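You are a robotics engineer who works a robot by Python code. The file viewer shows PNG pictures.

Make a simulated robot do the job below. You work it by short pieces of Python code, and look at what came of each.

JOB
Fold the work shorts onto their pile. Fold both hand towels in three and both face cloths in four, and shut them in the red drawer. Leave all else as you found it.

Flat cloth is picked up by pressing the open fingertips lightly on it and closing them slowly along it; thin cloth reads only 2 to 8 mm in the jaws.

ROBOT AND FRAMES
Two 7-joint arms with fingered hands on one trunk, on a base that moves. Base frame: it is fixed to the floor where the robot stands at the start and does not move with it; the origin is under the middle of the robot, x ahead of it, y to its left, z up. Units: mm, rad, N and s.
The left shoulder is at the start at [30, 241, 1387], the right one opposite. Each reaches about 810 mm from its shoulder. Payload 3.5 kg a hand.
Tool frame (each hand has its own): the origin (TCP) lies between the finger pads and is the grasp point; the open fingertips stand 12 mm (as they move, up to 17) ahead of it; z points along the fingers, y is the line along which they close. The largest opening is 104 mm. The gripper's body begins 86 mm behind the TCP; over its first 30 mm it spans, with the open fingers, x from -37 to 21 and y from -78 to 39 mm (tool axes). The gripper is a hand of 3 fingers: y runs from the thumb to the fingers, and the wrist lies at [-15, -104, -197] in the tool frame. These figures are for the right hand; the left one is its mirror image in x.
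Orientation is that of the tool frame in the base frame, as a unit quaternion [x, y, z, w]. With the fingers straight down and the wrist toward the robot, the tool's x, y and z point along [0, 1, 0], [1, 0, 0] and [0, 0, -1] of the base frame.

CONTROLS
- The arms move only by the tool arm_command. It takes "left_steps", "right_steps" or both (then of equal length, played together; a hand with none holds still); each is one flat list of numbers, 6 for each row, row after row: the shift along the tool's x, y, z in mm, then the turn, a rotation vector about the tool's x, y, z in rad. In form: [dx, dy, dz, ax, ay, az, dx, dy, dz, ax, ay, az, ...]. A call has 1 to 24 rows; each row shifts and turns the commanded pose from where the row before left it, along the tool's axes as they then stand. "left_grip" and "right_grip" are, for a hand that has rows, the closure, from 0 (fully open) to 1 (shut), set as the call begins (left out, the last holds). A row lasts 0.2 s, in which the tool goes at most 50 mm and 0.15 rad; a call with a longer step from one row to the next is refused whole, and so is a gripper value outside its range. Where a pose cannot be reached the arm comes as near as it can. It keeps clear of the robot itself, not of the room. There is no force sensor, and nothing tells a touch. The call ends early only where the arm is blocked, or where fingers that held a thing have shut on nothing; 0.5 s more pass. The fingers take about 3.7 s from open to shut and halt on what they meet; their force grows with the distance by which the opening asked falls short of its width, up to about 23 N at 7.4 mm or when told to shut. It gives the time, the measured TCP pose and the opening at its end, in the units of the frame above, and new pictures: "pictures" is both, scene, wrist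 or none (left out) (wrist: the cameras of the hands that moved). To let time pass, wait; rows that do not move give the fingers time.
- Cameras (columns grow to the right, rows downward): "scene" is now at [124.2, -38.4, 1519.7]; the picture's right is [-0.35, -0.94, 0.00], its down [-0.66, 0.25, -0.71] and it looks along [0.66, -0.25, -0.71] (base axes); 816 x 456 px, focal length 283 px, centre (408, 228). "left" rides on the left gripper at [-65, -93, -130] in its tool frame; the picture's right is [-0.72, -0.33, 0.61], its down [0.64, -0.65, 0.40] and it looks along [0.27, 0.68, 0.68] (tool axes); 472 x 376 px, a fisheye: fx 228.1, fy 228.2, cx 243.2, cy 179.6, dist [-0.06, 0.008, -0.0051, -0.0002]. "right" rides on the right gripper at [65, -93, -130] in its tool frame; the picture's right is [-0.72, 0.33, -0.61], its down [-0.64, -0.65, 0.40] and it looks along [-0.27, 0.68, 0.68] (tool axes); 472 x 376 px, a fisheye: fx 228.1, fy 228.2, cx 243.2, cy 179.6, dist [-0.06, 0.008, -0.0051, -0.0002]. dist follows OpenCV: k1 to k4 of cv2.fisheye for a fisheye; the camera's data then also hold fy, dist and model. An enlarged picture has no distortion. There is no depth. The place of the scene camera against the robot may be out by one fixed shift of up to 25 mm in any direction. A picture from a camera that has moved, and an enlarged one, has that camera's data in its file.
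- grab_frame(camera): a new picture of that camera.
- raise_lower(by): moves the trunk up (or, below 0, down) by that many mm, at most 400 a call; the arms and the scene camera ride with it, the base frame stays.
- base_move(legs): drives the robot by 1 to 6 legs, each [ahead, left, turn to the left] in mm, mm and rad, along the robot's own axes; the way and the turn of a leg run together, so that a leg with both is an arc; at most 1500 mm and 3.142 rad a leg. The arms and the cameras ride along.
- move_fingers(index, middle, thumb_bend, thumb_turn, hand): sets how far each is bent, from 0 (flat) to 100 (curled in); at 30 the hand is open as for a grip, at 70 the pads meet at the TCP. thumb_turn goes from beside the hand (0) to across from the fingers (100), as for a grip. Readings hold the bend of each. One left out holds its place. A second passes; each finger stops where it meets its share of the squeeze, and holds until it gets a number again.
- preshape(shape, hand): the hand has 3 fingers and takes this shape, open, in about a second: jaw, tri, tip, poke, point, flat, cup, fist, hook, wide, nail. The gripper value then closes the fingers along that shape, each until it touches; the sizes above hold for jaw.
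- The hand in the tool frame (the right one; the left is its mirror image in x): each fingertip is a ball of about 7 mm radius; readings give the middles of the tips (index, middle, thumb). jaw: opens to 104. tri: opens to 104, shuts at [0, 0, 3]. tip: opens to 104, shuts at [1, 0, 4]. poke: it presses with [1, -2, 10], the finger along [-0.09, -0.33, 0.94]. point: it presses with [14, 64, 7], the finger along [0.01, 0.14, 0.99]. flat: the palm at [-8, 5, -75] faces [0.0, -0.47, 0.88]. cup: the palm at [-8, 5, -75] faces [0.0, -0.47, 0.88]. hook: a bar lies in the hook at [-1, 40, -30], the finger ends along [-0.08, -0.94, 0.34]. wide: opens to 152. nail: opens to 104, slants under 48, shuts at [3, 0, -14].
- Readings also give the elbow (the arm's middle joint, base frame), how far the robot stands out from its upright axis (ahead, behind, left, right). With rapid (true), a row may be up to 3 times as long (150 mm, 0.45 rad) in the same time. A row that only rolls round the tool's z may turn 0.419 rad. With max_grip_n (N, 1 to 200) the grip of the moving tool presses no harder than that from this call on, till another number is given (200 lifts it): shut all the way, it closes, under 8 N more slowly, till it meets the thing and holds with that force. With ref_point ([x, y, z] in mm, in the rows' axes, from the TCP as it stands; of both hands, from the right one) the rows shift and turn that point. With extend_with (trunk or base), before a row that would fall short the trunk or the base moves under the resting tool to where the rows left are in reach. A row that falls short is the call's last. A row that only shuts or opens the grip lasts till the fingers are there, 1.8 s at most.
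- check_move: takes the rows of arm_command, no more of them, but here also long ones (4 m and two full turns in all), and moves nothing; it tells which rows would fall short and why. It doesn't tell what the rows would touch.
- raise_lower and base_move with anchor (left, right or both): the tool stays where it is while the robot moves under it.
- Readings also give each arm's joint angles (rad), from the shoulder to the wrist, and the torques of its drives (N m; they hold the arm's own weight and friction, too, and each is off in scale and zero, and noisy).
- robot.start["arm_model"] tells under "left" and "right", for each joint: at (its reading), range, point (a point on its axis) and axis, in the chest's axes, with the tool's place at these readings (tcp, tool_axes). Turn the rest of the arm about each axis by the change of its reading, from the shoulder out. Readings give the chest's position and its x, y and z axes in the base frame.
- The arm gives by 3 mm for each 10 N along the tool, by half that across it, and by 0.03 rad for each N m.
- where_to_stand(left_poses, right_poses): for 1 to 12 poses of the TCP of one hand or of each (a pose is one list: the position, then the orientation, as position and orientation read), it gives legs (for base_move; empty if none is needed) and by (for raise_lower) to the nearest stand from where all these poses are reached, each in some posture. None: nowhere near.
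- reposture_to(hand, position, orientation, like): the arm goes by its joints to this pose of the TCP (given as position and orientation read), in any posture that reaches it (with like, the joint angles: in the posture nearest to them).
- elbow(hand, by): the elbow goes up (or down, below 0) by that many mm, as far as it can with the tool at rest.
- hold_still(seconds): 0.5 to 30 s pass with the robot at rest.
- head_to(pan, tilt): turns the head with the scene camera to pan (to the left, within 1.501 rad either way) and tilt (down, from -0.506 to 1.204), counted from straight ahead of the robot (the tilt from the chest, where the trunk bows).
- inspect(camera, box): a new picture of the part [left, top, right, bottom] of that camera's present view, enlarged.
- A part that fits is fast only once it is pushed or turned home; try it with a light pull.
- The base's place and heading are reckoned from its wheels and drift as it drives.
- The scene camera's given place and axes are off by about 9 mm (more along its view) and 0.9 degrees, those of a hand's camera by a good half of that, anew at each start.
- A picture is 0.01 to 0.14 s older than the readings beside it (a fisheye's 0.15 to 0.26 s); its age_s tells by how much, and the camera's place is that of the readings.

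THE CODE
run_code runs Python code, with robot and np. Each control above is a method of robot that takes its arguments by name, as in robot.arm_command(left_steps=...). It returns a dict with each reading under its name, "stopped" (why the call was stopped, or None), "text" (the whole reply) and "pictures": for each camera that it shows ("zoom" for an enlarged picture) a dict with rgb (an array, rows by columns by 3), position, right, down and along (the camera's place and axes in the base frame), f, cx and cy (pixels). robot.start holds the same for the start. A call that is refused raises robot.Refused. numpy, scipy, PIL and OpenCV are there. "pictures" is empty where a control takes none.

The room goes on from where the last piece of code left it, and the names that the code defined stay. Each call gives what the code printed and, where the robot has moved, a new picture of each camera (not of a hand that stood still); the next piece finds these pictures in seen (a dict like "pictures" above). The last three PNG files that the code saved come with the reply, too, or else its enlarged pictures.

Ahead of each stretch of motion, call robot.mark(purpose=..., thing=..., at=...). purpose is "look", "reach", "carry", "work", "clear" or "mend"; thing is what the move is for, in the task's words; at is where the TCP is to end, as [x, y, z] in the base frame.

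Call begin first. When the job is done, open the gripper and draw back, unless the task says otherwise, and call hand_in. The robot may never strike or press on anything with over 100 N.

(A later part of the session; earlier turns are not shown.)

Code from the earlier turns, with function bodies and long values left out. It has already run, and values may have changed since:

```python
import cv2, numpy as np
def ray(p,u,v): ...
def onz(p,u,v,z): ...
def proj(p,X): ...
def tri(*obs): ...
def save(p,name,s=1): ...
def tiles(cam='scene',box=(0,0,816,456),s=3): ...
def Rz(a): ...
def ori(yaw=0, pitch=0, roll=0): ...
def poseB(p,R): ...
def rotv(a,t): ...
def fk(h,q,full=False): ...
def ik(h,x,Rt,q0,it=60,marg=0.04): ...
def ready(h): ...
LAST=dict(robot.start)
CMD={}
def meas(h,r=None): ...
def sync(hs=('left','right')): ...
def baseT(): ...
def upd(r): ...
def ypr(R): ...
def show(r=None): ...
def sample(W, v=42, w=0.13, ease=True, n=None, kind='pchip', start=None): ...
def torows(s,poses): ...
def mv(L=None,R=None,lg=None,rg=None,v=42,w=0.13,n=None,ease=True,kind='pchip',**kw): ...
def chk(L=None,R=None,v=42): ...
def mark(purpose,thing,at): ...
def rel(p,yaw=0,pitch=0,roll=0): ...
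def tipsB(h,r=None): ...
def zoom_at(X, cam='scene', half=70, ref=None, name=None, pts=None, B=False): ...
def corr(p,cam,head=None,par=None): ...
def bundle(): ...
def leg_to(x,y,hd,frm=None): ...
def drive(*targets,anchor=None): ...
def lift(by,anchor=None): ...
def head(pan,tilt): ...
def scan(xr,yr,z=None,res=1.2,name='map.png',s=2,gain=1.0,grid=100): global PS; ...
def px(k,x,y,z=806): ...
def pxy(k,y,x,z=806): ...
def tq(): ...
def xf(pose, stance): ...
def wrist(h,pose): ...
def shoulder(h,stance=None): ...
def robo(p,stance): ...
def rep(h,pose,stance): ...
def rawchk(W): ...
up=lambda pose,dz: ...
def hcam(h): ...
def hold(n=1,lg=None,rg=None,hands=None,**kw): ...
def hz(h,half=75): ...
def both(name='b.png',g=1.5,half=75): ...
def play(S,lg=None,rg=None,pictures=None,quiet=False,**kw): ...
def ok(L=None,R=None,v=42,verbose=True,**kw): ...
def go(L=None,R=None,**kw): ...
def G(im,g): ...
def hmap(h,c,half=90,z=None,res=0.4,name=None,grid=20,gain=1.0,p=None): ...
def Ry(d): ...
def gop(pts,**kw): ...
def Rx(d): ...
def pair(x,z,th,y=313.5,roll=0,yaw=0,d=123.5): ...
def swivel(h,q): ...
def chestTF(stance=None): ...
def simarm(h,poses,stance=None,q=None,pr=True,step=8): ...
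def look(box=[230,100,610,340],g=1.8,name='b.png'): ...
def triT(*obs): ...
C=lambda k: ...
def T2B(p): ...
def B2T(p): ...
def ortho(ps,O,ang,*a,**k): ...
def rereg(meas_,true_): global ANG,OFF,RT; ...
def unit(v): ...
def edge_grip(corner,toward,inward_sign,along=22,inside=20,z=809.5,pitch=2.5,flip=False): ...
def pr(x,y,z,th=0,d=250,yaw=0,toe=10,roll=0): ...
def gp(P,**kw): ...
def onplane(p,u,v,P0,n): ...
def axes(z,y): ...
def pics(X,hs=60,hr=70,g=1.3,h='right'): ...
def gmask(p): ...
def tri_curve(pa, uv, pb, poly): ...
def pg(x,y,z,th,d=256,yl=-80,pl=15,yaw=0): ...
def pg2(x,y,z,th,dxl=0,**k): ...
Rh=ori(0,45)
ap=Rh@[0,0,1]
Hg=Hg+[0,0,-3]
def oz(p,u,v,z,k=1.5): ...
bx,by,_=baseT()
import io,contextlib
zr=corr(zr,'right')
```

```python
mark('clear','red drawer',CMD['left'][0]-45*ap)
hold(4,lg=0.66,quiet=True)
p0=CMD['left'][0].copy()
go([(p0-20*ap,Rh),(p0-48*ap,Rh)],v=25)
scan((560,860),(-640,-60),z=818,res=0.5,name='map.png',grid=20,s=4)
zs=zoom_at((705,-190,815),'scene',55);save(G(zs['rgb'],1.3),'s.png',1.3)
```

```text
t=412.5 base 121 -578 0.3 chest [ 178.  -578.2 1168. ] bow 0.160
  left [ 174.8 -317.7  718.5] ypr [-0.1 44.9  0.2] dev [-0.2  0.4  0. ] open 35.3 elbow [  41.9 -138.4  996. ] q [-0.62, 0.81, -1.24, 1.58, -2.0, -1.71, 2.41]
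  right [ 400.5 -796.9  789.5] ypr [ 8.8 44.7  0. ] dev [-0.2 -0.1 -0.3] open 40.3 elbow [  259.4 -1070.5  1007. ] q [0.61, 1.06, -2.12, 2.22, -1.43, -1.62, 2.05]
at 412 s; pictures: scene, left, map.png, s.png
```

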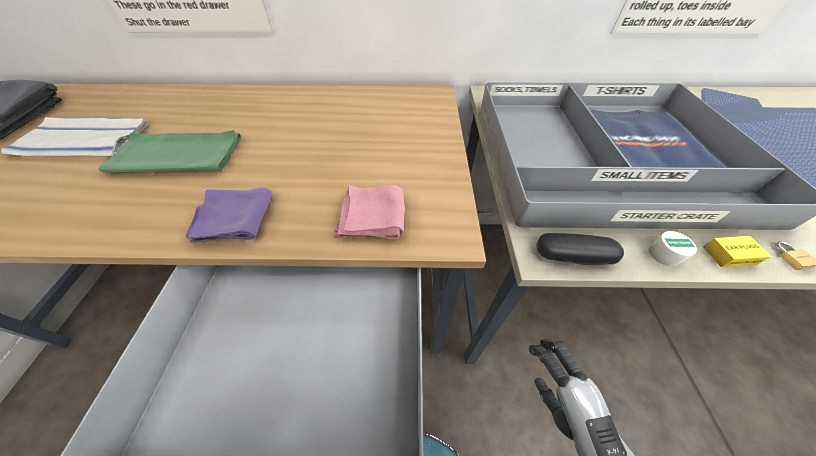

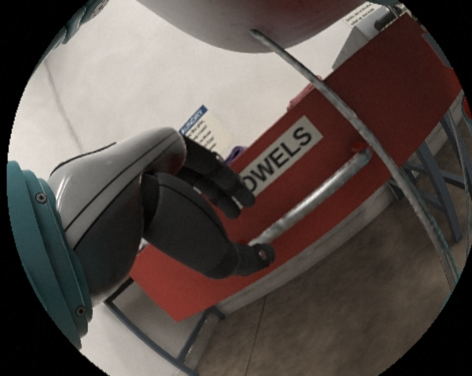

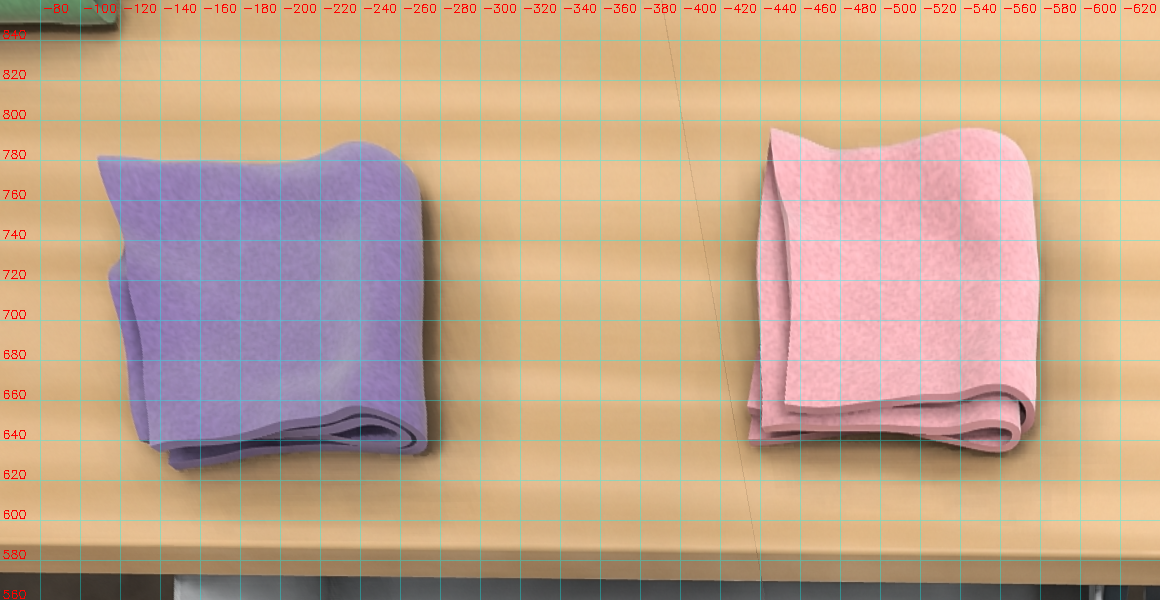

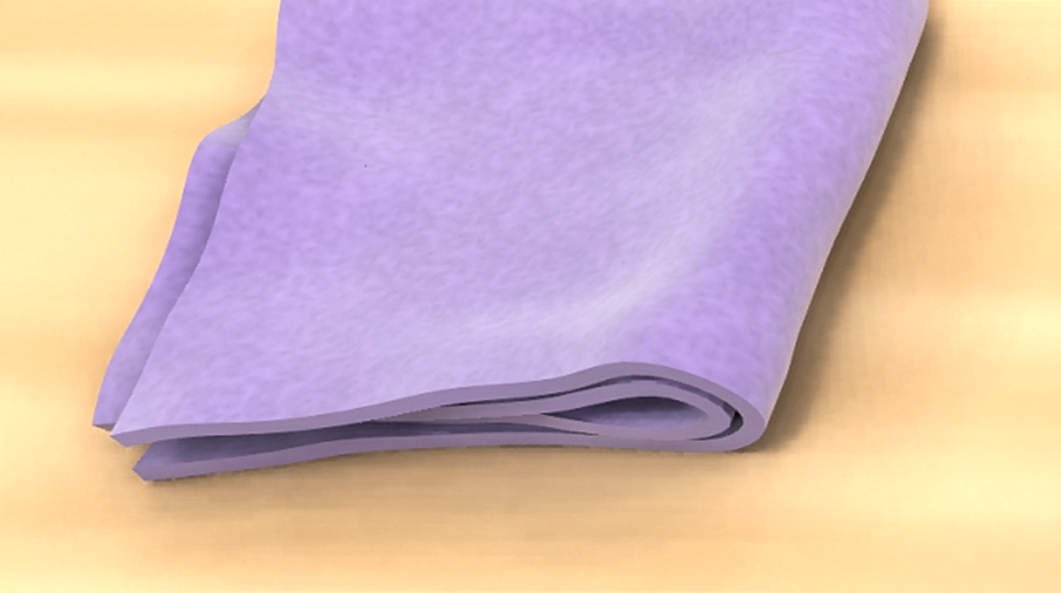

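```python
ST=tuple(np.r_[baseT()[:2],np.degrees(baseT()[2])])
Lp=[(np.array([178,-285,800.]),ori(0,45)),(np.array([260,-245,838.]),ori(-5,44)),(np.array([500,-225,850.]),ori(-25,22)),(np.array([660,-238,880.]),ori(-65,-4)),(np.array([708,-245,866.]),ori(-90,-15))]
Lq=[(np.array([708,-245,816.]),ori(-90,-15)),(np.array([700,-215,960.]),ori(-90,-15)),(np.array([515,-175,940.]),ori(-90,-15)),(np.array([515,-175,780.]),ori(-90,-15)),(np.array([515,-240,680.]),ori(-90,-15)),(np.array([515,-260,850.]),ori(-90,-15)),
(np.array([714,-555,866.]),ori(-90,-15)),(np.array([714,-555,816.]),ori(-90,-15)),(np.array([700,-520,960.]),ori(-90,-15)),(np.array([450,-200,900.]),ori(-90,-15)),(np.array([350,-175,800.]),ori(-90,-15)),(np.array([350,-240,680.]),ori(-90,-15))]
simarm('left',Lp+Lq,ST);print(ok(Lp,None),ok(Lp+Lq[:6],None),ok(Lp+Lq[6:],None))
```

```text
l [ 178. -285.  800.] err 0 elbow [  66.  -88. 1053.] wrist [ -35. -270.  866.] sw -117 [-0.75, 1.06, -1.25, 1.9, -2.04, -1.79, 2.31]
l [ 260. -245.  838.] err 0 elbow [ 146.  -44. 1110.] wrist [  50. -211.  908.] sw -140 [-0.71, 1.42, -1.19, 2.17, -1.91, -1.71, 2.35]
l [ 500. -225.  850.] err 0 elbow [ 283.  -61. 1254.] wrist [ 352. -139.  994.] sw 147 [-0.42, 2.04, -0.56, 2.24, -1.29, -0.71, 2.75]
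l [ 660. -238.  880.] err 0 elbow [ 386. -105. 1204.] wrist [ 635. -150. 1084.] sw 117 [-1.11, 2.2, 0.79, 1.38, -0.65, 0.79, 1.92]
l [ 708. -245.  866.] err 11 elbow [ 455. -186. 1209.] wrist [ 707. -195. 1088.] sw 135 [-1.15, 2.57, 0.6, 1.01, -0.42, 1.01, 1.47]
l [ 708. -245.  816.] err 30 elbow [ 454. -183. 1207.] wrist [ 683. -196. 1047.] sw 142 [-1.15, 2.57, 0.48, 1.13, -0.31, 0.8, 1.38]
l [ 700. -215.  960.] err 0 elbow [ 443. -180. 1243.] wrist [ 715. -165. 1178.] sw 132 [-1.02, 2.54, 0.61, 0.91, -0.44, 1.28, 1.48]
l [ 515. -175.  940.] err 0 elbow [ 281.  -66. 1270.] wrist [ 530. -125. 1158.] sw 116 [-0.31, 2.01, 0.14, 1.85, -0.84, 1.03, 1.71]
l [ 515. -175.  780.] err 0 elbow [ 346.  -77. 1203.] wrist [ 530. -125.  998.] sw 130 [-0.99, 2.07, 0.36, 1.68, -0.8, 0.66, 1.51]
l [ 515. -240.  680.] err 34 elbow [ 448. -173. 1202.] wrist [ 513. -193.  930.] sw 163 [-1.15, 2.57, 0.05, 1.73, 0.62, 0.25, 0.41]
l [ 515. -260.  850.] err 0 elbow [ 402. -172. 1313.] wrist [ 530. -210. 1068.] sw 155 [-0.67, 2.57, -0.02, 1.96, -0.03, 0.42, 1.16]
l [ 714. -555.  866.] err 118 elbow [ 457. -192. 1218.] wrist [ 619. -389. 1103.] sw 117 [-1.15, 2.57, 1.0, 1.68, -1.14, 0.48, 2.41]
l [ 714. -555.  816.] err 137 elbow [ 457. -191. 1215.] wrist [ 608. -378. 1072.] sw 122 [-1.15, 2.57, 0.89, 1.71, -1.14, 0.36, 2.39]
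l [ 700. -520.  960.] err 70 elbow [ 457. -195. 1224.] wrist [ 643. -398. 1174.] sw 108 [-1.15, 2.57, 1.22, 1.57, -1.11, 0.83, 2.41]
l [ 450. -200.  900.] err 0 elbow [ 213.  -35. 1155.] wrist [ 465. -150. 1118.] sw 89 [-0.97, 1.53, 0.98, 2.13, -1.32, 1.26, 2.03]
l [ 350. -175.  800.] err 0 elbow [ 118.  -48. 1123.] wrist [ 365. -125. 1018.] sw 93 [-1.14, 1.22, 0.8, 2.23, -1.59, 1.1, 1.82]
l [ 350. -240.  680.] err 21 elbow [ 344.  -73. 1174.] wrist [ 363. -178.  916.] sw 149 [-1.15, 2.07, 0.04, 2.1, -2.43, 0.07, 3.0]
True True True
at 412 s; pictures: scene
```

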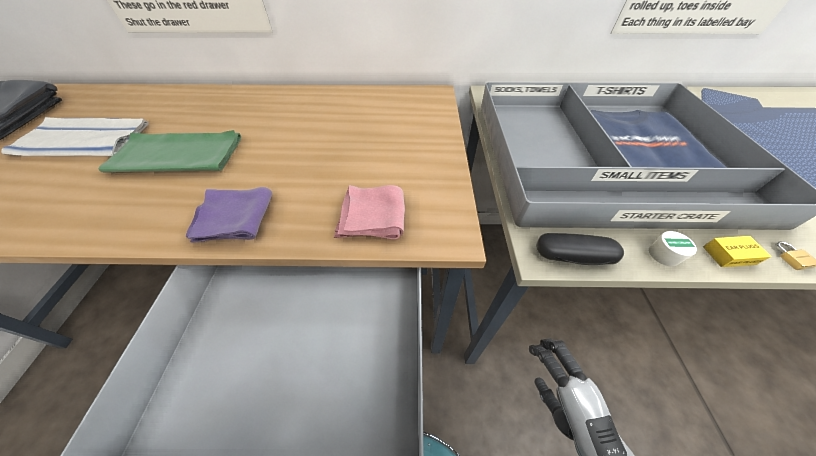

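```python
Lp=[(np.array([180,-305,795.]),ori(0,42)),(np.array([255,-295,828.]),ori(0,38)),(np.array([480,-280,832.]),ori(-8,22))]
simarm('left',Lp,ST)
mark('reach','purple face cloth',(708,-245,866))
go(Lp,lg=0.5)
```

```text
l [ 180. -305.  795.] err 0 elbow [  61.  -93. 1048.] wrist [ -30. -290.  872.] sw -113 [-0.74, 1.04, -1.26, 1.95, -2.02, -1.73, 2.24]
l [ 255. -295.  828.] err 0 elbow [ 112.  -59. 1080.] wrist [  51. -280.  919.] sw -124 [-0.71, 1.26, -1.2, 2.3, -1.84, -1.6, 2.13]
l [ 480. -280.  832.] err 0 elbow [ 208.  -36. 1135.] wrist [ 313. -241.  976.] sw 114 [-0.18, 1.55, -0.67, 2.49, -0.61, -0.88, 1.84]
11 rows: left hand would fall short: row 8, 9, 10, 11 (row 8: joint 4 at its end (1 is at the shoulder); short by 29.0 mm and 0.035 rad; another posture of the arm reaches the last pose; with extend_with the robot looks for a place from which the rows are in reach)

Traceback (most recent call last):
  File "code158", line 4, in <module>
    go(Lp,lg=0.5)
    ~~^^^^^^^^^^^
  File "code36", line 28, in go
    if not ok(L,R): raise RuntimeError('not in reach')
                    ^^^^^^^^^^^^^^^^^^^^^^^^^^^^^^^^^^
RuntimeError: not in reach
at 412 s; pictures: scene
```

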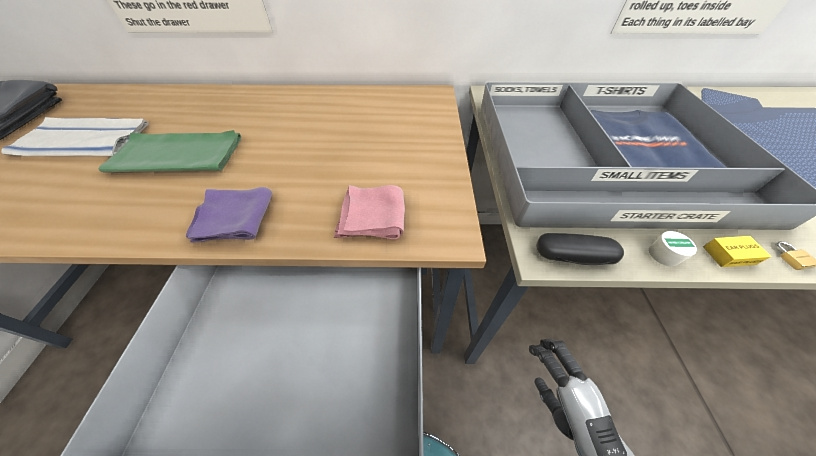

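```python
Lp=[(np.array([180,-305,795.]),ori(0,45)),(np.array([255,-295,830.]),ori(0,45)),(np.array([530,-280,838.]),ori(-5,42))]
simarm('left',Lp,ST)
go(Lp,lg=0.5)
Lp=[(np.array([610,-262,868.]),ori(-25,18)),(np.array([675,-250,880.]),ori(-62,-4)),(np.array([708,-245,866.]),ori(-90,-15))]
simarm('left',Lp+Lq,ST);print(ok(Lp,None))
```

```text
l [ 180. -305.  795.] err 0 elbow [  57.  -98. 1043.] wrist [ -33. -290.  861.] sw -113 [-0.73, 1.01, -1.26, 1.9, -2.05, -1.76, 2.26]
l [ 255. -295.  830.] err 0 elbow [ 101.  -67. 1068.] wrist [  41. -280.  896.] sw -124 [-0.69, 1.2, -1.19, 2.2, -1.94, -1.66, 2.17]
l [ 530. -280.  838.] err 0 elbow [ 191.  -51. 1066.] wrist [ 322. -247.  915.] sw 102 [-0.09, 1.31, -0.78, 2.28, -1.09, -0.94, 2.03]
t=415.5 base 121 -578 0.3 chest [ 177.9 -578.2 1168. ] bow 0.160
  left [ 530.1 -280.4  838.7] ypr [-4.9 42.2  0. ] dev [ 0.1 -0.4  0.7] open 51.5 elbow [ 188.3  -51.7 1064. ] q [-0.11, 1.3, -0.75, 2.28, -1.1, -0.94, 2.03]
  right [ 400.5 -796.9  789.6] ypr [ 8.8 44.7  0. ] dev [-0.2 -0.1 -0.2] open 40.3 elbow [  259.4 -1070.5  1007. ] q [0.61, 1.06, -2.12, 2.22, -1.43, -1.62, 2.05]
l [ 610. -262.  868.] err 0 elbow [ 245.  -43. 1115.] wrist [ 471. -181. 1023.] sw 93 [0.74, 1.42, -1.01, 2.07, 0.73, -0.36, 0.62]
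l [ 675. -250.  880.] err 0 elbow [ 373. -102. 1091.] wrist [ 646. -163. 1084.] sw 75 [1.27, 0.97, -1.13, 1.35, 1.73, -1.17, -0.85]
l [ 708. -245.  866.] err 0 elbow [ 444. -176. 1100.] wrist [ 723. -195. 1084.] sw 74 [1.44, 0.65, -1.22, 0.86, 1.67, -1.48, -1.43]
l [ 708. -245.  816.] err 0 elbow [ 447. -190. 1079.] wrist [ 723. -195. 1034.] sw 75 [1.37, 0.59, -1.23, 0.75, 1.66, -1.4, -1.51]
l [ 700. -215.  960.] err 0 elbow [ 438. -156. 1142.] wrist [ 715. -165. 1178.] sw 70 [1.59, 0.73, -1.2, 0.91, 1.7, -1.66, -1.39]
l [ 515. -175.  940.] err 0 elbow [ 263.  -42. 1148.] wrist [ 530. -125. 1158.] sw 82 [1.33, 1.43, -1.15, 1.85, 1.88, -1.46, -1.18]
l [ 515. -175.  780.] err 0 elbow [ 282.  -53. 1105.] wrist [ 530. -125.  998.] sw 95 [1.07, 1.31, -1.32, 1.68, 1.75, -1.08, -1.35]
l [ 515. -240.  680.] err 0 elbow [ 318.  -86. 1048.] wrist [ 530. -190.  898.] sw 96 [0.95, 1.07, -1.42, 1.57, 1.59, -0.87, -1.25]
l [ 515. -260.  850.] err 0 elbow [ 300.  -58. 1114.] wrist [ 530. -210. 1068.] sw 87 [1.21, 1.27, -1.29, 1.97, 1.66, -1.19, -0.97]
l [ 714. -555.  866.] err 0 elbow [ 492. -357. 1101.] wrist [ 729. -505. 1084.] sw 75 [1.49, 0.02, -1.32, 0.71, 1.55, -1.31, -0.96]
l [ 714. -555.  816.] err 0 elbow [ 485. -376. 1080.] wrist [ 729. -505. 1034.] sw 74 [1.42, -0.04, -1.33, 0.56, 1.54, -1.24, -1.06]
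l [ 700. -520.  960.] err 0 elbow [ 496. -301. 1138.] wrist [ 715. -470. 1178.] sw 75 [1.61, 0.21, -1.27, 1.01, 1.6, -1.47, -0.8]
l [ 450. -200.  900.] err 0 elbow [ 214.  -35. 1165.] wrist [ 465. -150. 1118.] sw 91 [1.19, 1.6, -1.21, 2.13, 1.84, -1.23, -1.12]
l [ 350. -175.  800.] err 0 elbow [ 166.  -38. 1194.] wrist [ 365. -125. 1018.] sw 114 [0.97, 1.8, -1.53, 2.23, 1.71, -0.78, -1.35]
l [ 350. -240.  680.] err 0 elbow [ 240.  -45. 1102.] wrist [ 365. -190.  898.] sw 117 [0.83, 1.41, -1.68, 2.06, 1.23, -0.54, -0.93]
True
at 415 s; pictures: scene, left
```

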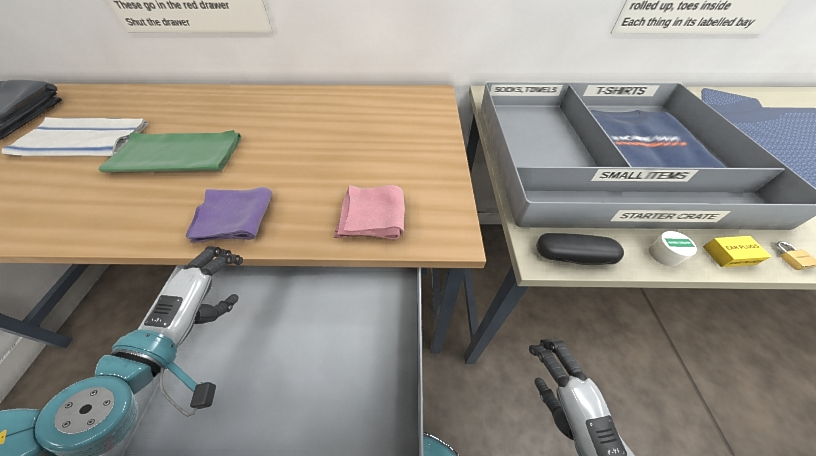

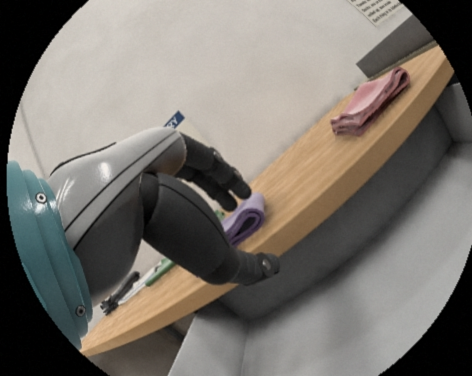

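```python
Lp=[(np.array([610,-265,868.]),ori(-16,12)),(np.array([675,-250,880.]),ori(-56,-8)),(np.array([708,-246,868.]),ori(-90,-15))]
go(Lp)
a=hmap('left',(708,-220),100,z=812,gain=1.3,name='h.png');print([B2T(t).round() for t in tipsB('left')])
```

```text
t=419.0 base 121 -578 0.3 chest [ 178.  -578.3 1168. ] bow 0.160
  left [ 707.9 -247.2  868.1] ypr [-90.3 -14.7  -0.1] dev [-0.1 -1.2  0.1] open 51.5 elbow [ 444.8 -181.8 1087. ] q [1.37, 0.62, -1.04, 0.86, 1.53, -1.56, -1.43]
  right [ 400.5 -796.8  789.6] ypr [ 8.8 44.8 -0. ] dev [-0.2  0.  -0.2] open 40.3 elbow [  259.4 -1070.5  1007. ] q [0.61, 1.06, -2.12, 2.22, -1.43, -1.62, 2.05]
[array([ 702., -278.,  856.]), array([ 719., -278.,  855.]), array([ 708., -214.,  874.])]
at 419 s; pictures: scene, left, h.png
```

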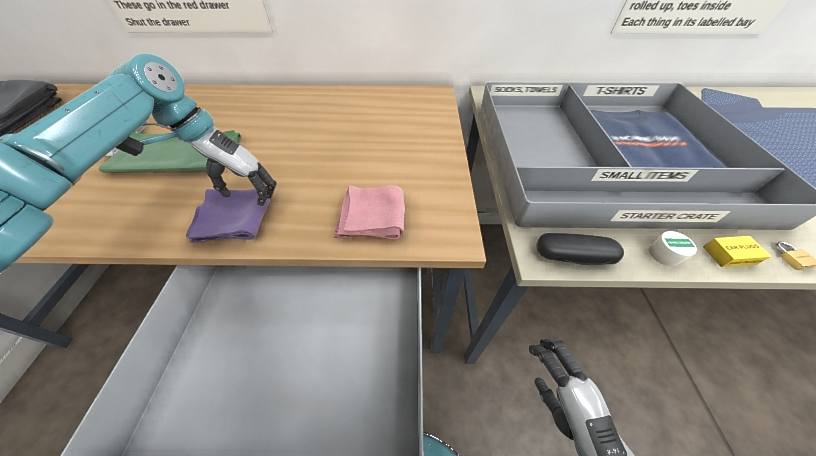

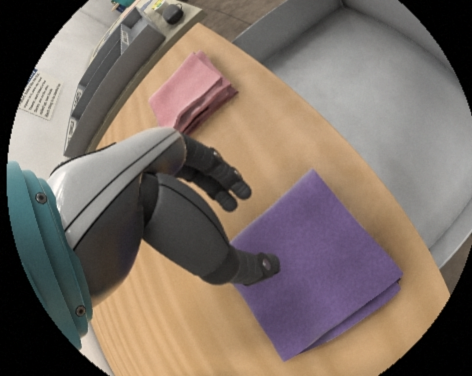

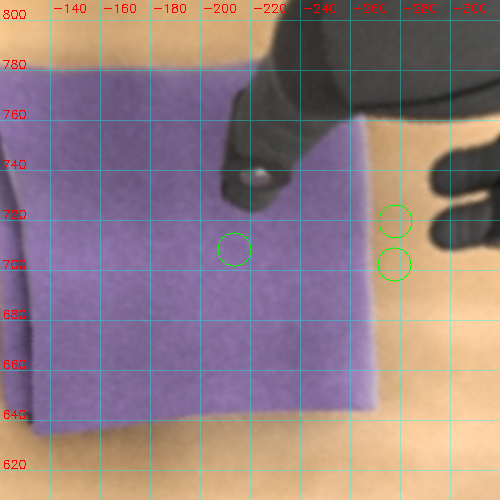

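```python
Rf=ori(-89,-15)
mark('reach','purple face cloth',(708,-247,818))
go([(np.array([708,-248,840.]),Rf),(np.array([708,-247,818.5]),Rf)],v=22)
a=hz('left',70)
go([(np.array([708,-246,815.]),Rf)],n=10,lg=1,max_grip_n=18)
b=hz('left',70);print(LAST['left_fingertips'])
mark('carry','purple face cloth',(700,-225,900))
go([(np.array([708,-240,860.]),Rf)],v=16)
c=hz('left',70);save(G(np.hstack([a,b,c]),1.3),'b.png')
zs=zoom_at((705,-210,830),'scene',50);save(G(zs['rgb'],1.3),'s.png',1.3)
zr=zoom_at((705,-230,835),'right',30);save(G(zr['rgb'],1.8),'r.png',1.3)
```

```text
t=420.1 base 121 -578 0.3 chest [ 177.6 -578.4 1168.1] bow 0.160
  left [ 707.9 -248.4  820.3] ypr [-89.  -14.7  -0.1] dev [-0.1 -1.4  1.8] open 51.5 elbow [ 444.2 -193.9 1068. ] q [1.3, 0.57, -1.03, 0.76, 1.51, -1.47, -1.48]
  right [ 400.4 -797.   789.7] ypr [ 8.8 44.8 -0. ] dev [-0.3 -0.2 -0.1] open 40.3 elbow [  259.4 -1070.5  1007. ] q [0.61, 1.06, -2.12, 2.22, -1.43, -1.62, 2.05]
t=424.7 base 121 -578 0.3 chest [ 177.3 -578.5 1168.1] bow 0.159
  left [ 708.2 -247.7  818.8] ypr [-89.1 -15.1   0.2] dev [ 0.2 -1.7  3.8] open 0.0 elbow [ 444.2 -193.9 1067. ] q [1.3, 0.57, -1.03, 0.77, 1.5, -1.46, -1.48]
  right [ 400.2 -797.   789.6] ypr [ 8.8 44.8 -0. ] dev [-0.6 -0.2 -0.2] open 40.3 elbow [  259.4 -1070.5  1007. ] q [0.61, 1.06, -2.12, 2.22, -1.43, -1.62, 2.05]
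[[-4.9, 1.9, 3.9], [12.6, 1.5, 5.1], [0.7, -20.5, 4.0]]
t=426.0 base 121 -578 0.3 chest [ 178.5 -578.2 1166.5] bow 0.161
  left [ 707.7 -240.8  860.6] ypr [-89.  -14.9  -0. ] dev [-0.3 -0.8  0.6] open 0.0 elbow [ 442.4 -178.4 1086. ] q [1.38, 0.63, -1.08, 0.85, 1.56, -1.52, -1.42]
  right [ 400.5 -796.9  789.7] ypr [ 8.9 44.8 -0.1] dev [-0.2 -0.1 -0.1] open 40.3 elbow [  259.4 -1070.5  1006. ] q [0.61, 1.07, -2.12, 2.23, -1.43, -1.62, 2.05]
at 426 s; pictures: scene, left, b.png, s.png, r.png
```

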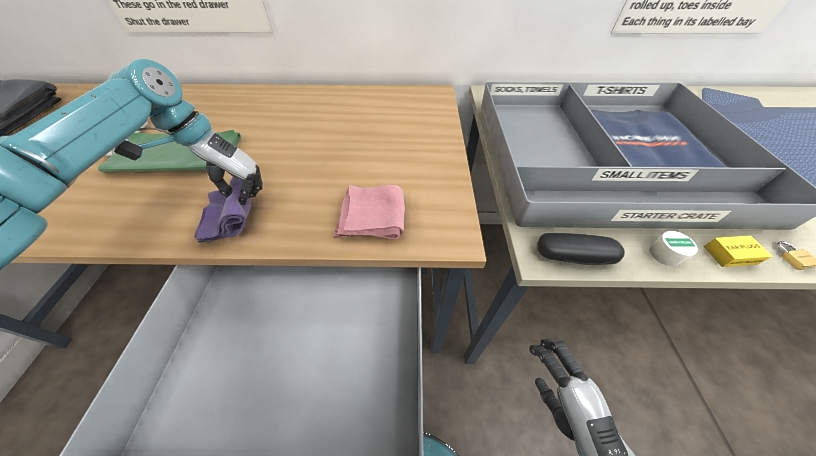

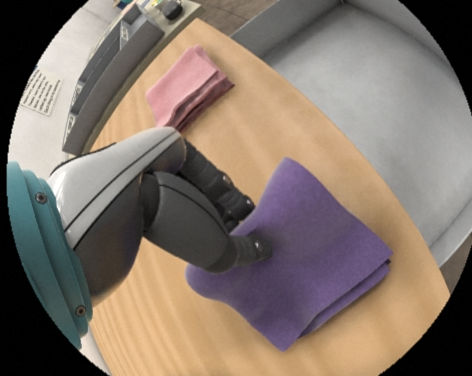

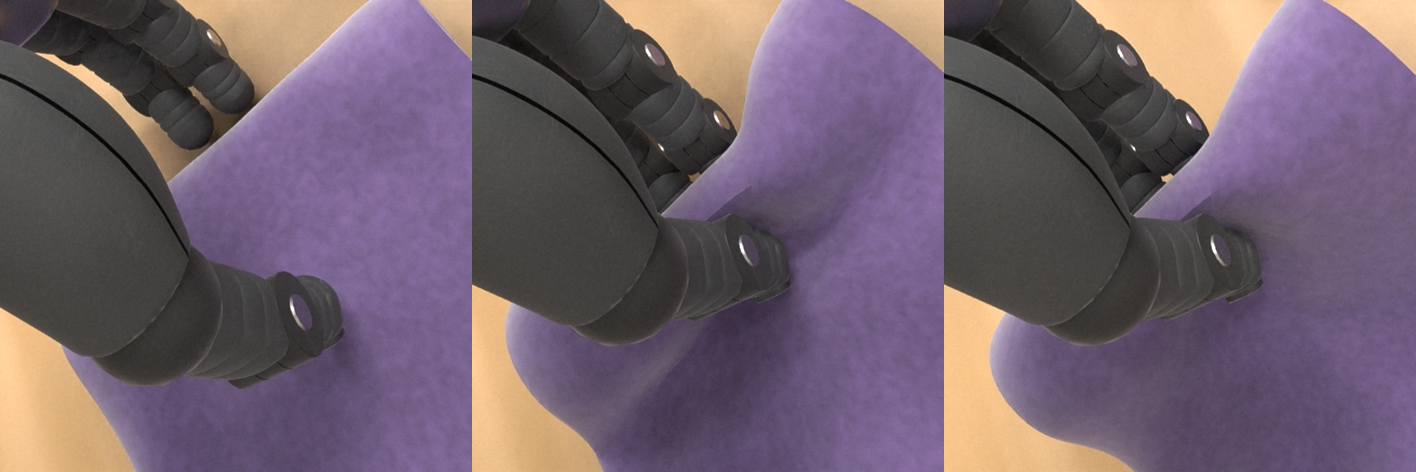

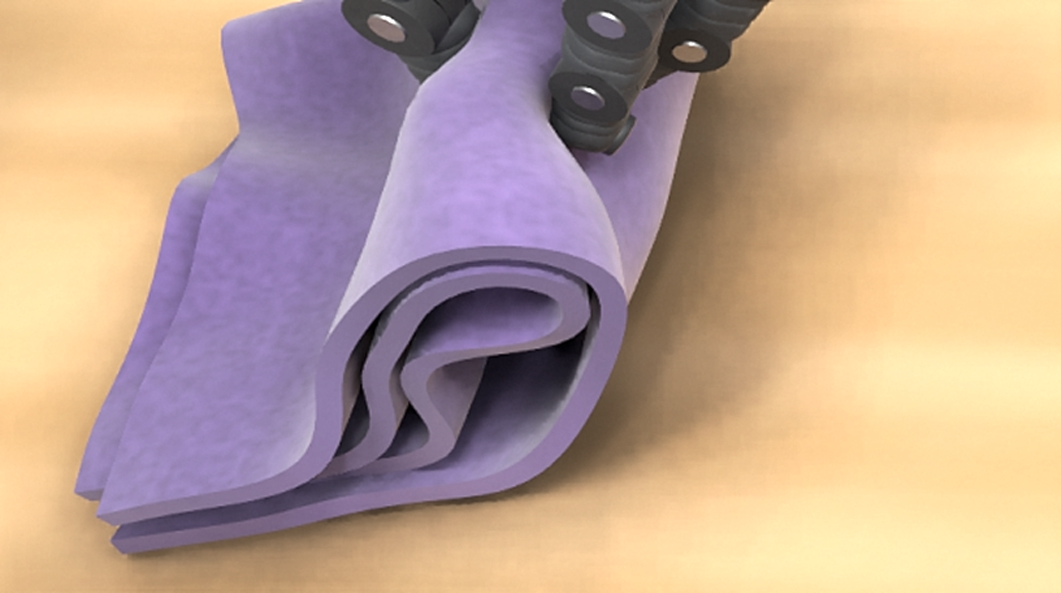

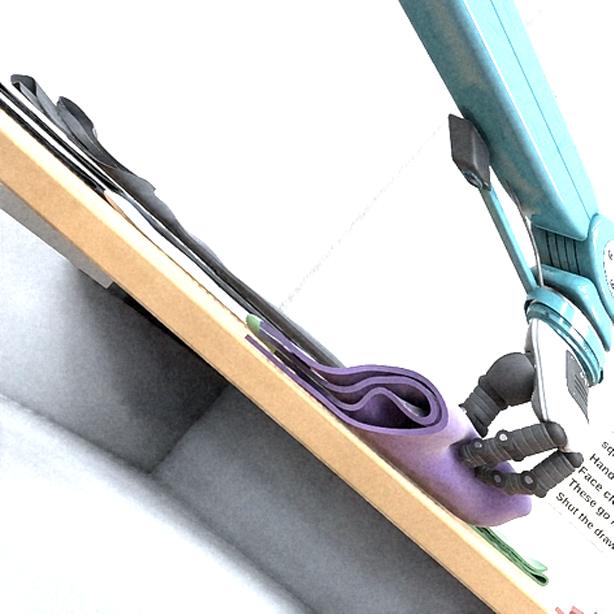

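```python
mark('carry','purple face cloth',(503,-175,850))
go([(np.array([706,-212,915.]),Rf),(np.array([680,-195,950.]),Rf),(np.array([590,-185,950.]),Rf),(np.array([510,-182,920.]),Rf),(np.array([503,-182,860.]),Rf)],v=34)
zs=corr(zoom_at((480,-170,780),'scene',110),'scene');save(G(zs['rgb'],1.3),'s.png',1.3)
pl=hcam('left');save(G(pl['rgb'],1.3),'l.png',2)
```

```text
t=428.8 base 121 -578 0.3 chest [ 178.4 -578.2 1166.9] bow 0.161
  left [ 502.8 -182.7  859.6] ypr [-89.1 -14.9  -0.1] dev [-0.2 -0.7 -0.4] open 0.0 elbow [ 256.9  -43.  1126. ] q [0.98, 1.42, -1.03, 1.87, 1.77, -1.26, -1.21]
  right [ 400.6 -796.8  789.6] ypr [ 8.8 44.7  0. ] dev [-0.1 -0.  -0.2] open 40.3 elbow [  259.4 -1070.5  1007. ] q [0.61, 1.07, -2.12, 2.22, -1.43, -1.62, 2.05]
at 429 s; pictures: scene, left, s.png, l.png
```

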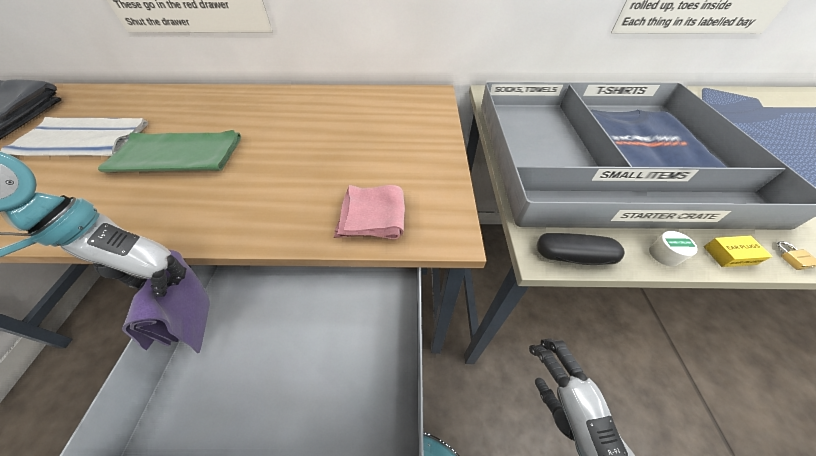

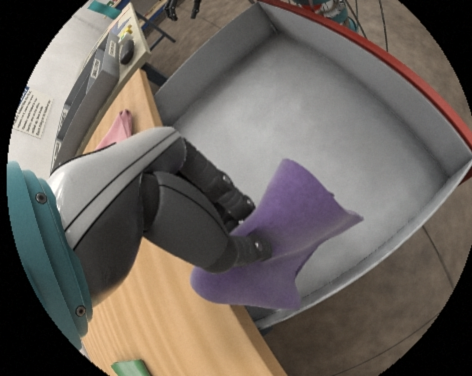

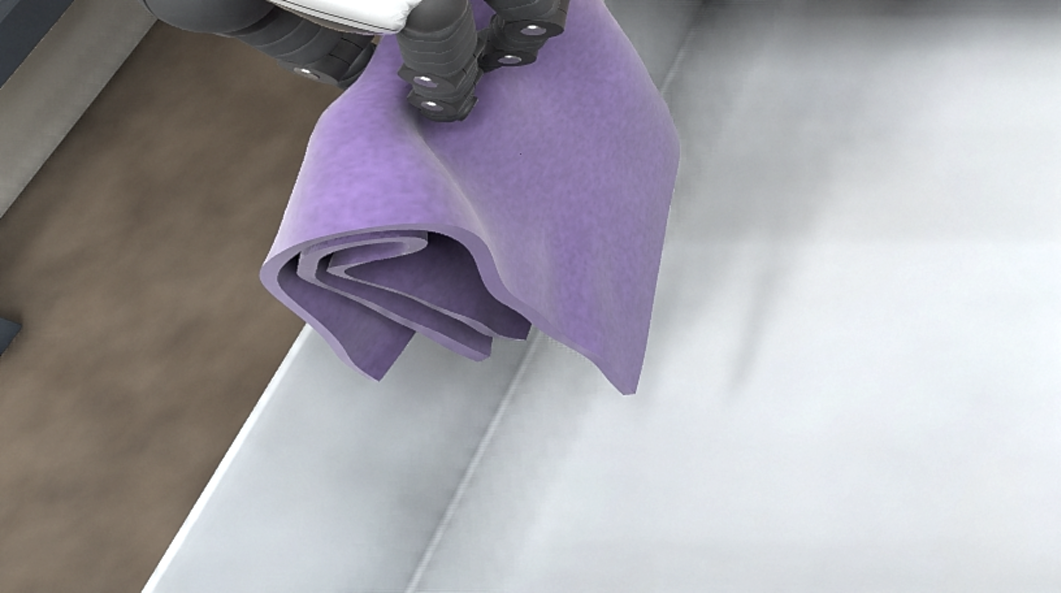

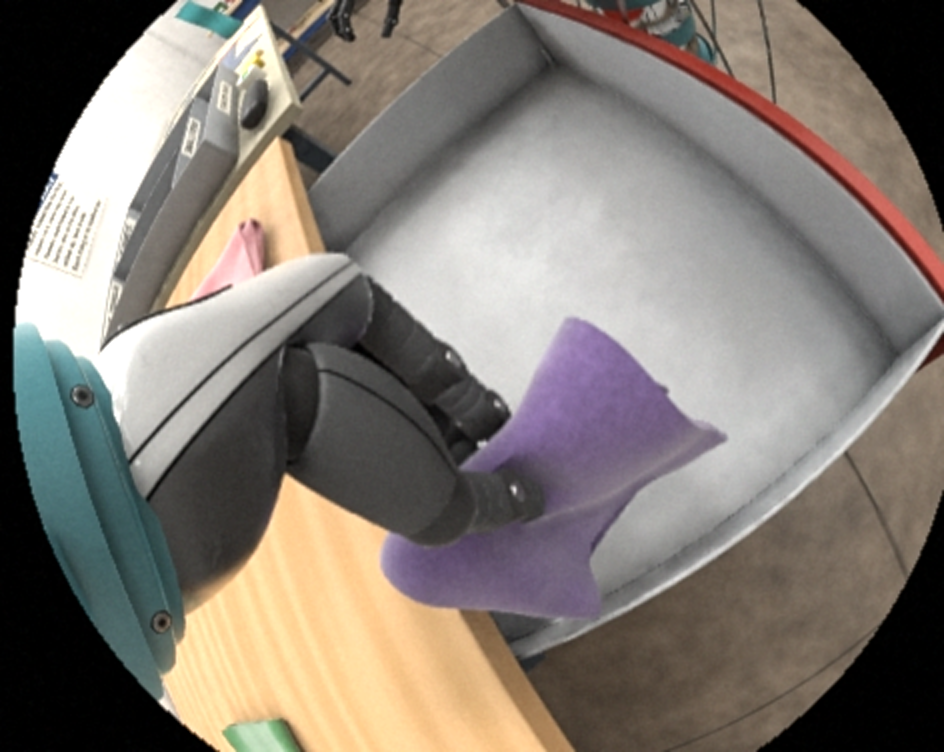

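```python
print('L1',triT((zs,628/1.3,394/1.3),(pl,667/2,390/2)))
print('L4',triT((zs,378/1.3,380/1.3),(pl,725/2,437/2)))
for z in (652,657,662):
    print(z,B2T(onz(pl,553/2,66/2,z)).round(),B2T(onz(pl,897/2,357/2,z)).round(),B2T(onz(zs,410/1.3,590/1.3,z)).round())
print('rim',B2T(onz(pl,518/2,5/2,763)).round(),B2T(onz(pl,940/2,318/2,763)).round(),B2T(onz(zs,145/1.3,590/1.3,763)).round())
hmap('left',(430,-340),280,z=657,res=0.7,gain=1.3,name='h.png',grid=50,p=pl);
```

```text
L1 (array([ 440.3, -191.8,  716.9]), [0.3, 0.3])
L4 (array([ 429.8, -139.6,  772.3]), [0.5, 0.5])
652 [ 268. -603.  652.] [263. -91. 652.] [383. -94. 652.]
657 [ 270. -596.  657.] [265. -91. 657.] [383. -98. 657.]
662 [ 273. -590.  662.] [268. -92. 662.] [ 382. -101.  662.]
rim [ 261. -599.  763.] [271. -93. 763.] [367. -93. 763.]
at 429 s; pictures: h.png
```

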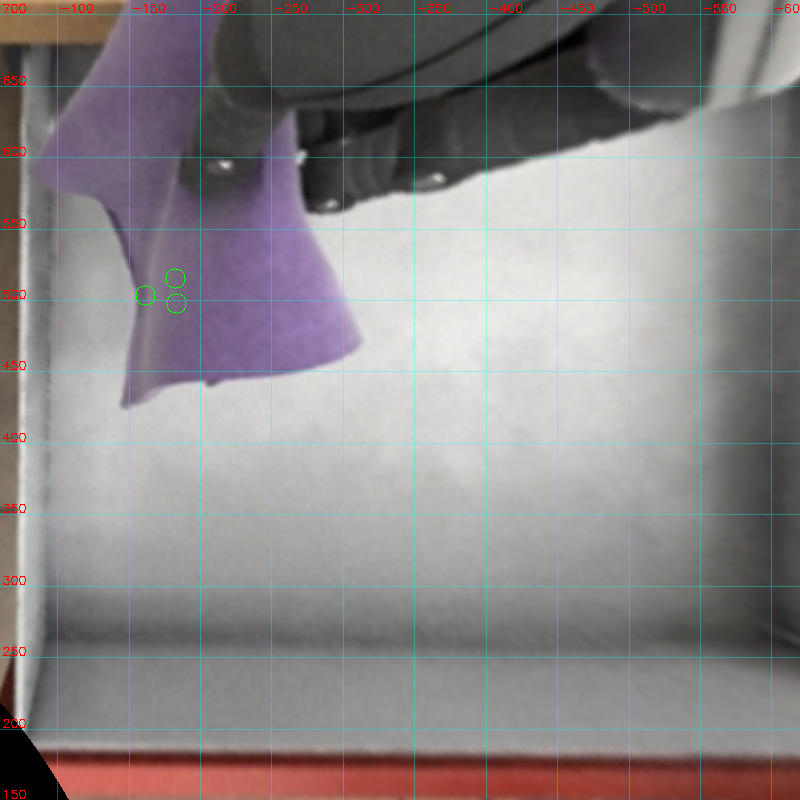

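```python
mark('carry','purple face cloth',(503,-255,680))
go([(np.array([503,-150,815.]),Rf),(np.array([503,-152,795.]),Rf),(np.array([503,-190,772.]),Rf),(np.array([503,-232,730.]),Rf),(np.array([503,-255,690.]),Rf)],v=24)
zs=corr(zoom_at((490,-200,680),'scene',70),'scene');save(G(zs['rgb'],1.3),'s.png',1.3)
hmap('left',(500,-200),130,z=668,res=0.4,gain=1.3,name='h.png');
```

```text
t=431.6 base 121 -578 0.3 chest [ 178.4 -578.2 1166.9] bow 0.161
  left [ 503.  -255.6  689.9] ypr [-89.  -14.9  -0.1] dev [-0.  -0.6 -0.1] open 0.0 elbow [ 302.7  -83.  1038. ] q [0.81, 1.09, -1.24, 1.67, 1.48, -0.93, -1.13]
  right [ 400.6 -797.   789.6] ypr [ 8.9 44.8 -0.1] dev [-0.1 -0.2 -0.2] open 40.3 elbow [  259.4 -1070.5  1007. ] q [0.61, 1.07, -2.12, 2.22, -1.43, -1.62, 2.05]
at 432 s; pictures: scene, left, s.png, h.png
```

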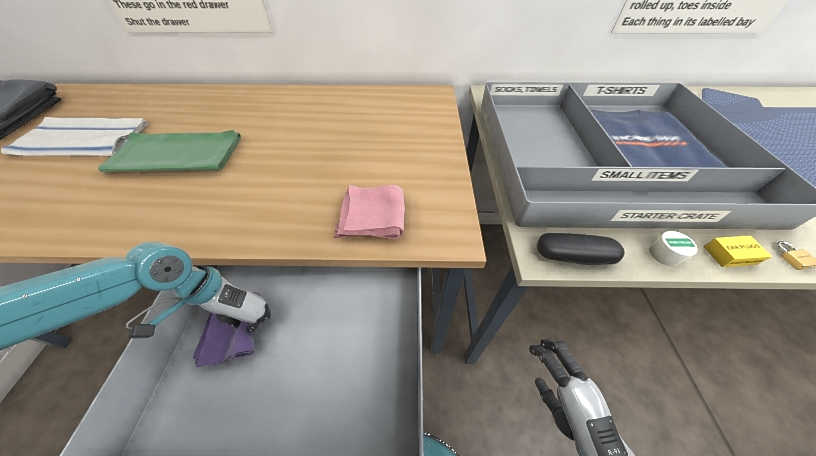

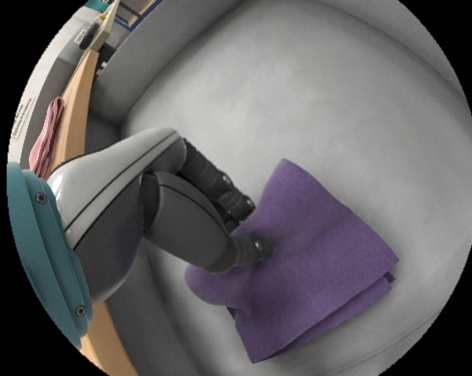

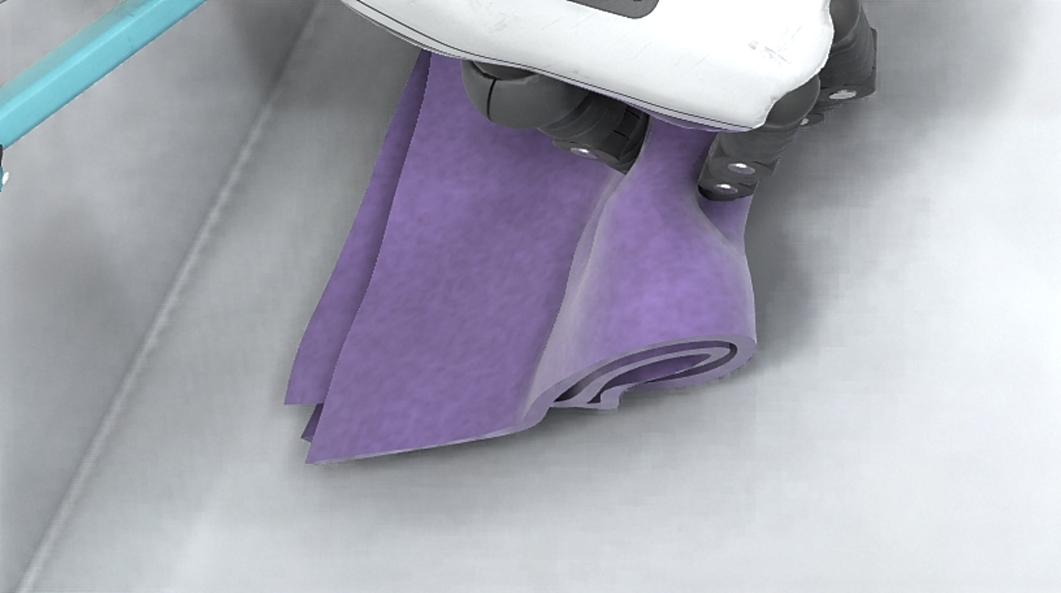

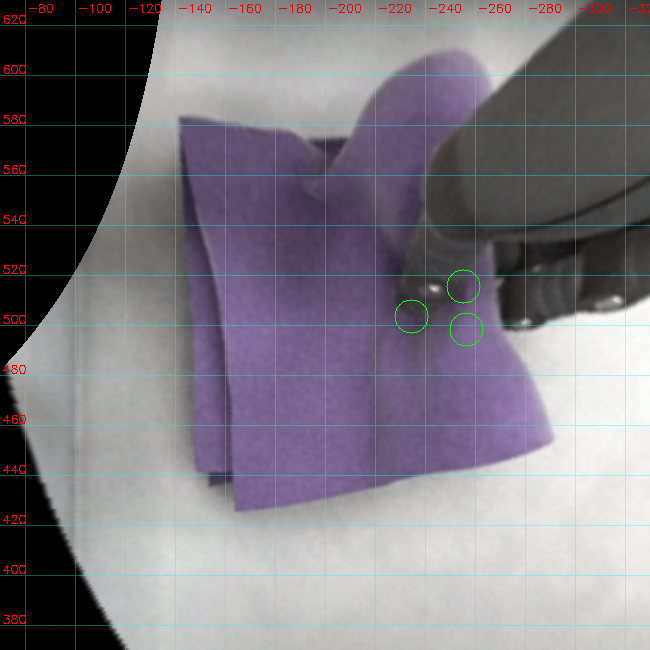

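```python
go([(np.array([504,-255,677.]),Rf),(np.array([510,-227,675.]),Rf)],v=12,quiet=True)
mark('clear','purple face cloth',(510,-255,740))
go([(np.array([510,-240,678.]),Rf)],n=6,lg=0.52,quiet=True)
go([(np.array([510,-252,700.]),Rf),(np.array([508,-275,770.]),Rf)],v=25)
zs=corr(zoom_at((490,-190,680),'scene',70),'scene');save(G(zs['rgb'],1.3),'s.png',1.3)
hmap('left',(500,-200),130,z=668,res=0.4,gain=1.3,name='h.png');
```

```text
t=436.5 base 121 -578 0.3 chest [ 178.2 -578.3 1167.2] bow 0.161
  left [ 509.  -276.5  770.5] ypr [-89.  -14.9  -0.1] dev [ 1.  -1.5  0.5] open 50.5 elbow [ 304.7  -71.5 1068. ] q [0.94, 1.16, -1.2, 1.89, 1.49, -1.08, -0.96]
  right [ 400.6 -796.8  789.5] ypr [ 8.8 44.8 -0. ] dev [-0.1 -0.  -0.3] open 40.3 elbow [  259.4 -1070.5  1007. ] q [0.61, 1.07, -2.12, 2.22, -1.43, -1.62, 2.05]
at 437 s; pictures: scene, left, s.png, h.png
```

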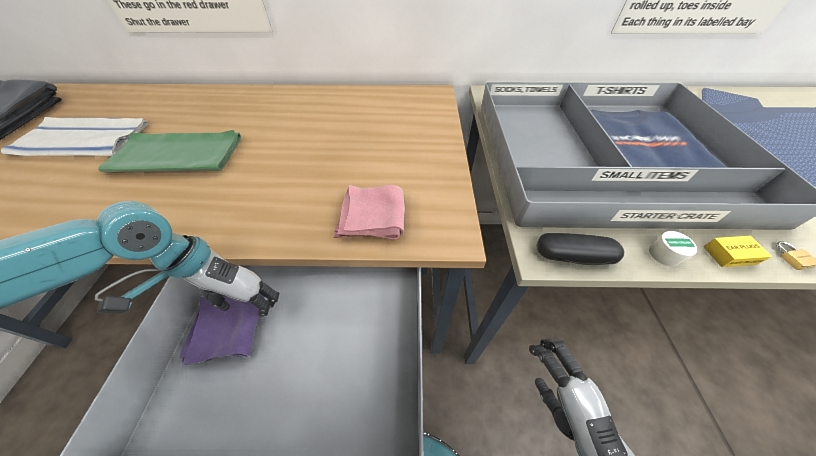

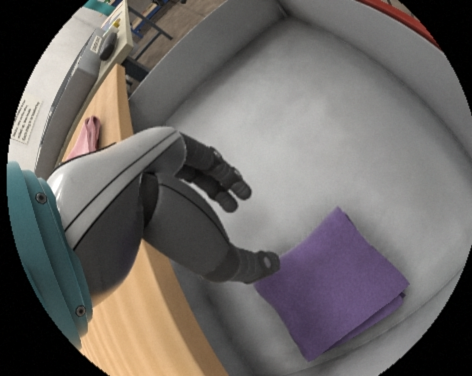

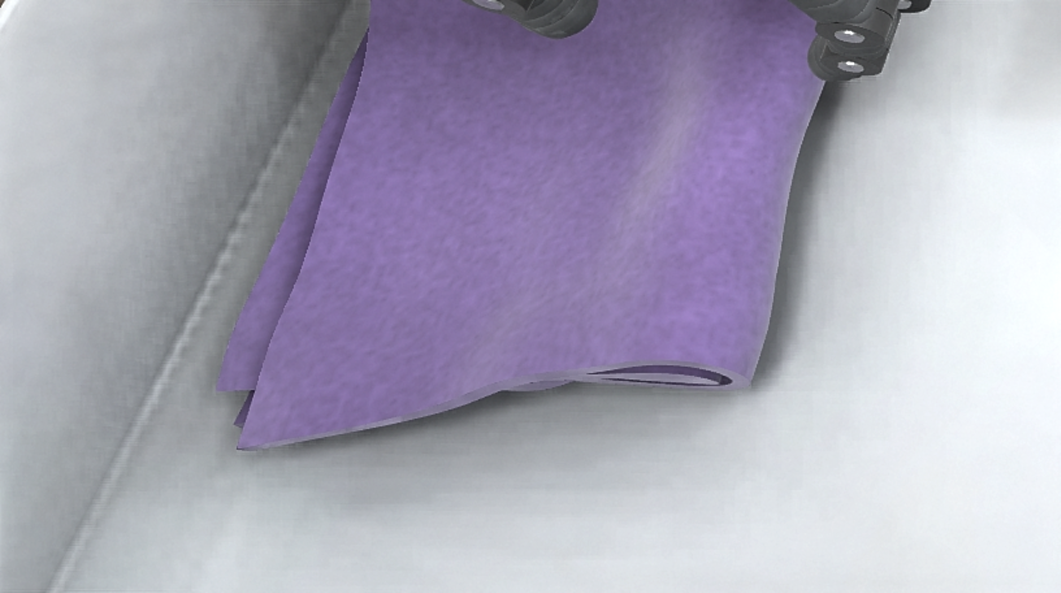

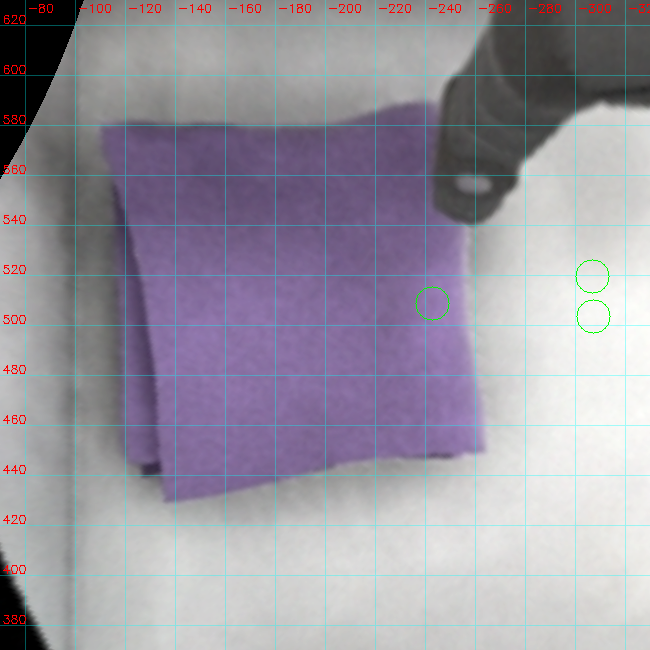

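```python
Rf=ori(-91,-15)
mark('reach','pink face cloth',(715,-556,868))
go([(np.array([515,-325,845.]),Rf),(np.array([600,-450,880.]),Rf),(np.array([715,-556,868.]),Rf)],lg=0.5)
a=hmap('left',(715,-530),100,z=812,gain=1.0,name='h.png');print([B2T(t).round() for t in tipsB('left')])
```

```text
t=439.4 base 121 -578 0.3 chest [ 178.1 -578.2 1167.4] bow 0.160
  left [ 715.8 -557.4  868.1] ypr [-90.8 -14.9   0.1] dev [ 0.8 -1.4  0.1] open 51.2 elbow [ 490.4 -365.9 1094. ] q [1.46, -0.01, -1.19, 0.67, 1.43, -1.37, -0.99]
  right [ 400.5 -796.8  789.6] ypr [ 8.8 44.7  0. ] dev [-0.2  0.  -0.2] open 40.3 elbow [  259.4 -1070.5  1007. ] q [0.61, 1.06, -2.12, 2.22, -1.43, -1.62, 2.05]
[array([ 709., -588.,  855.]), array([ 726., -589.,  856.]), array([ 717., -524.,  874.])]
at 439 s; pictures: scene, left, h.png
```

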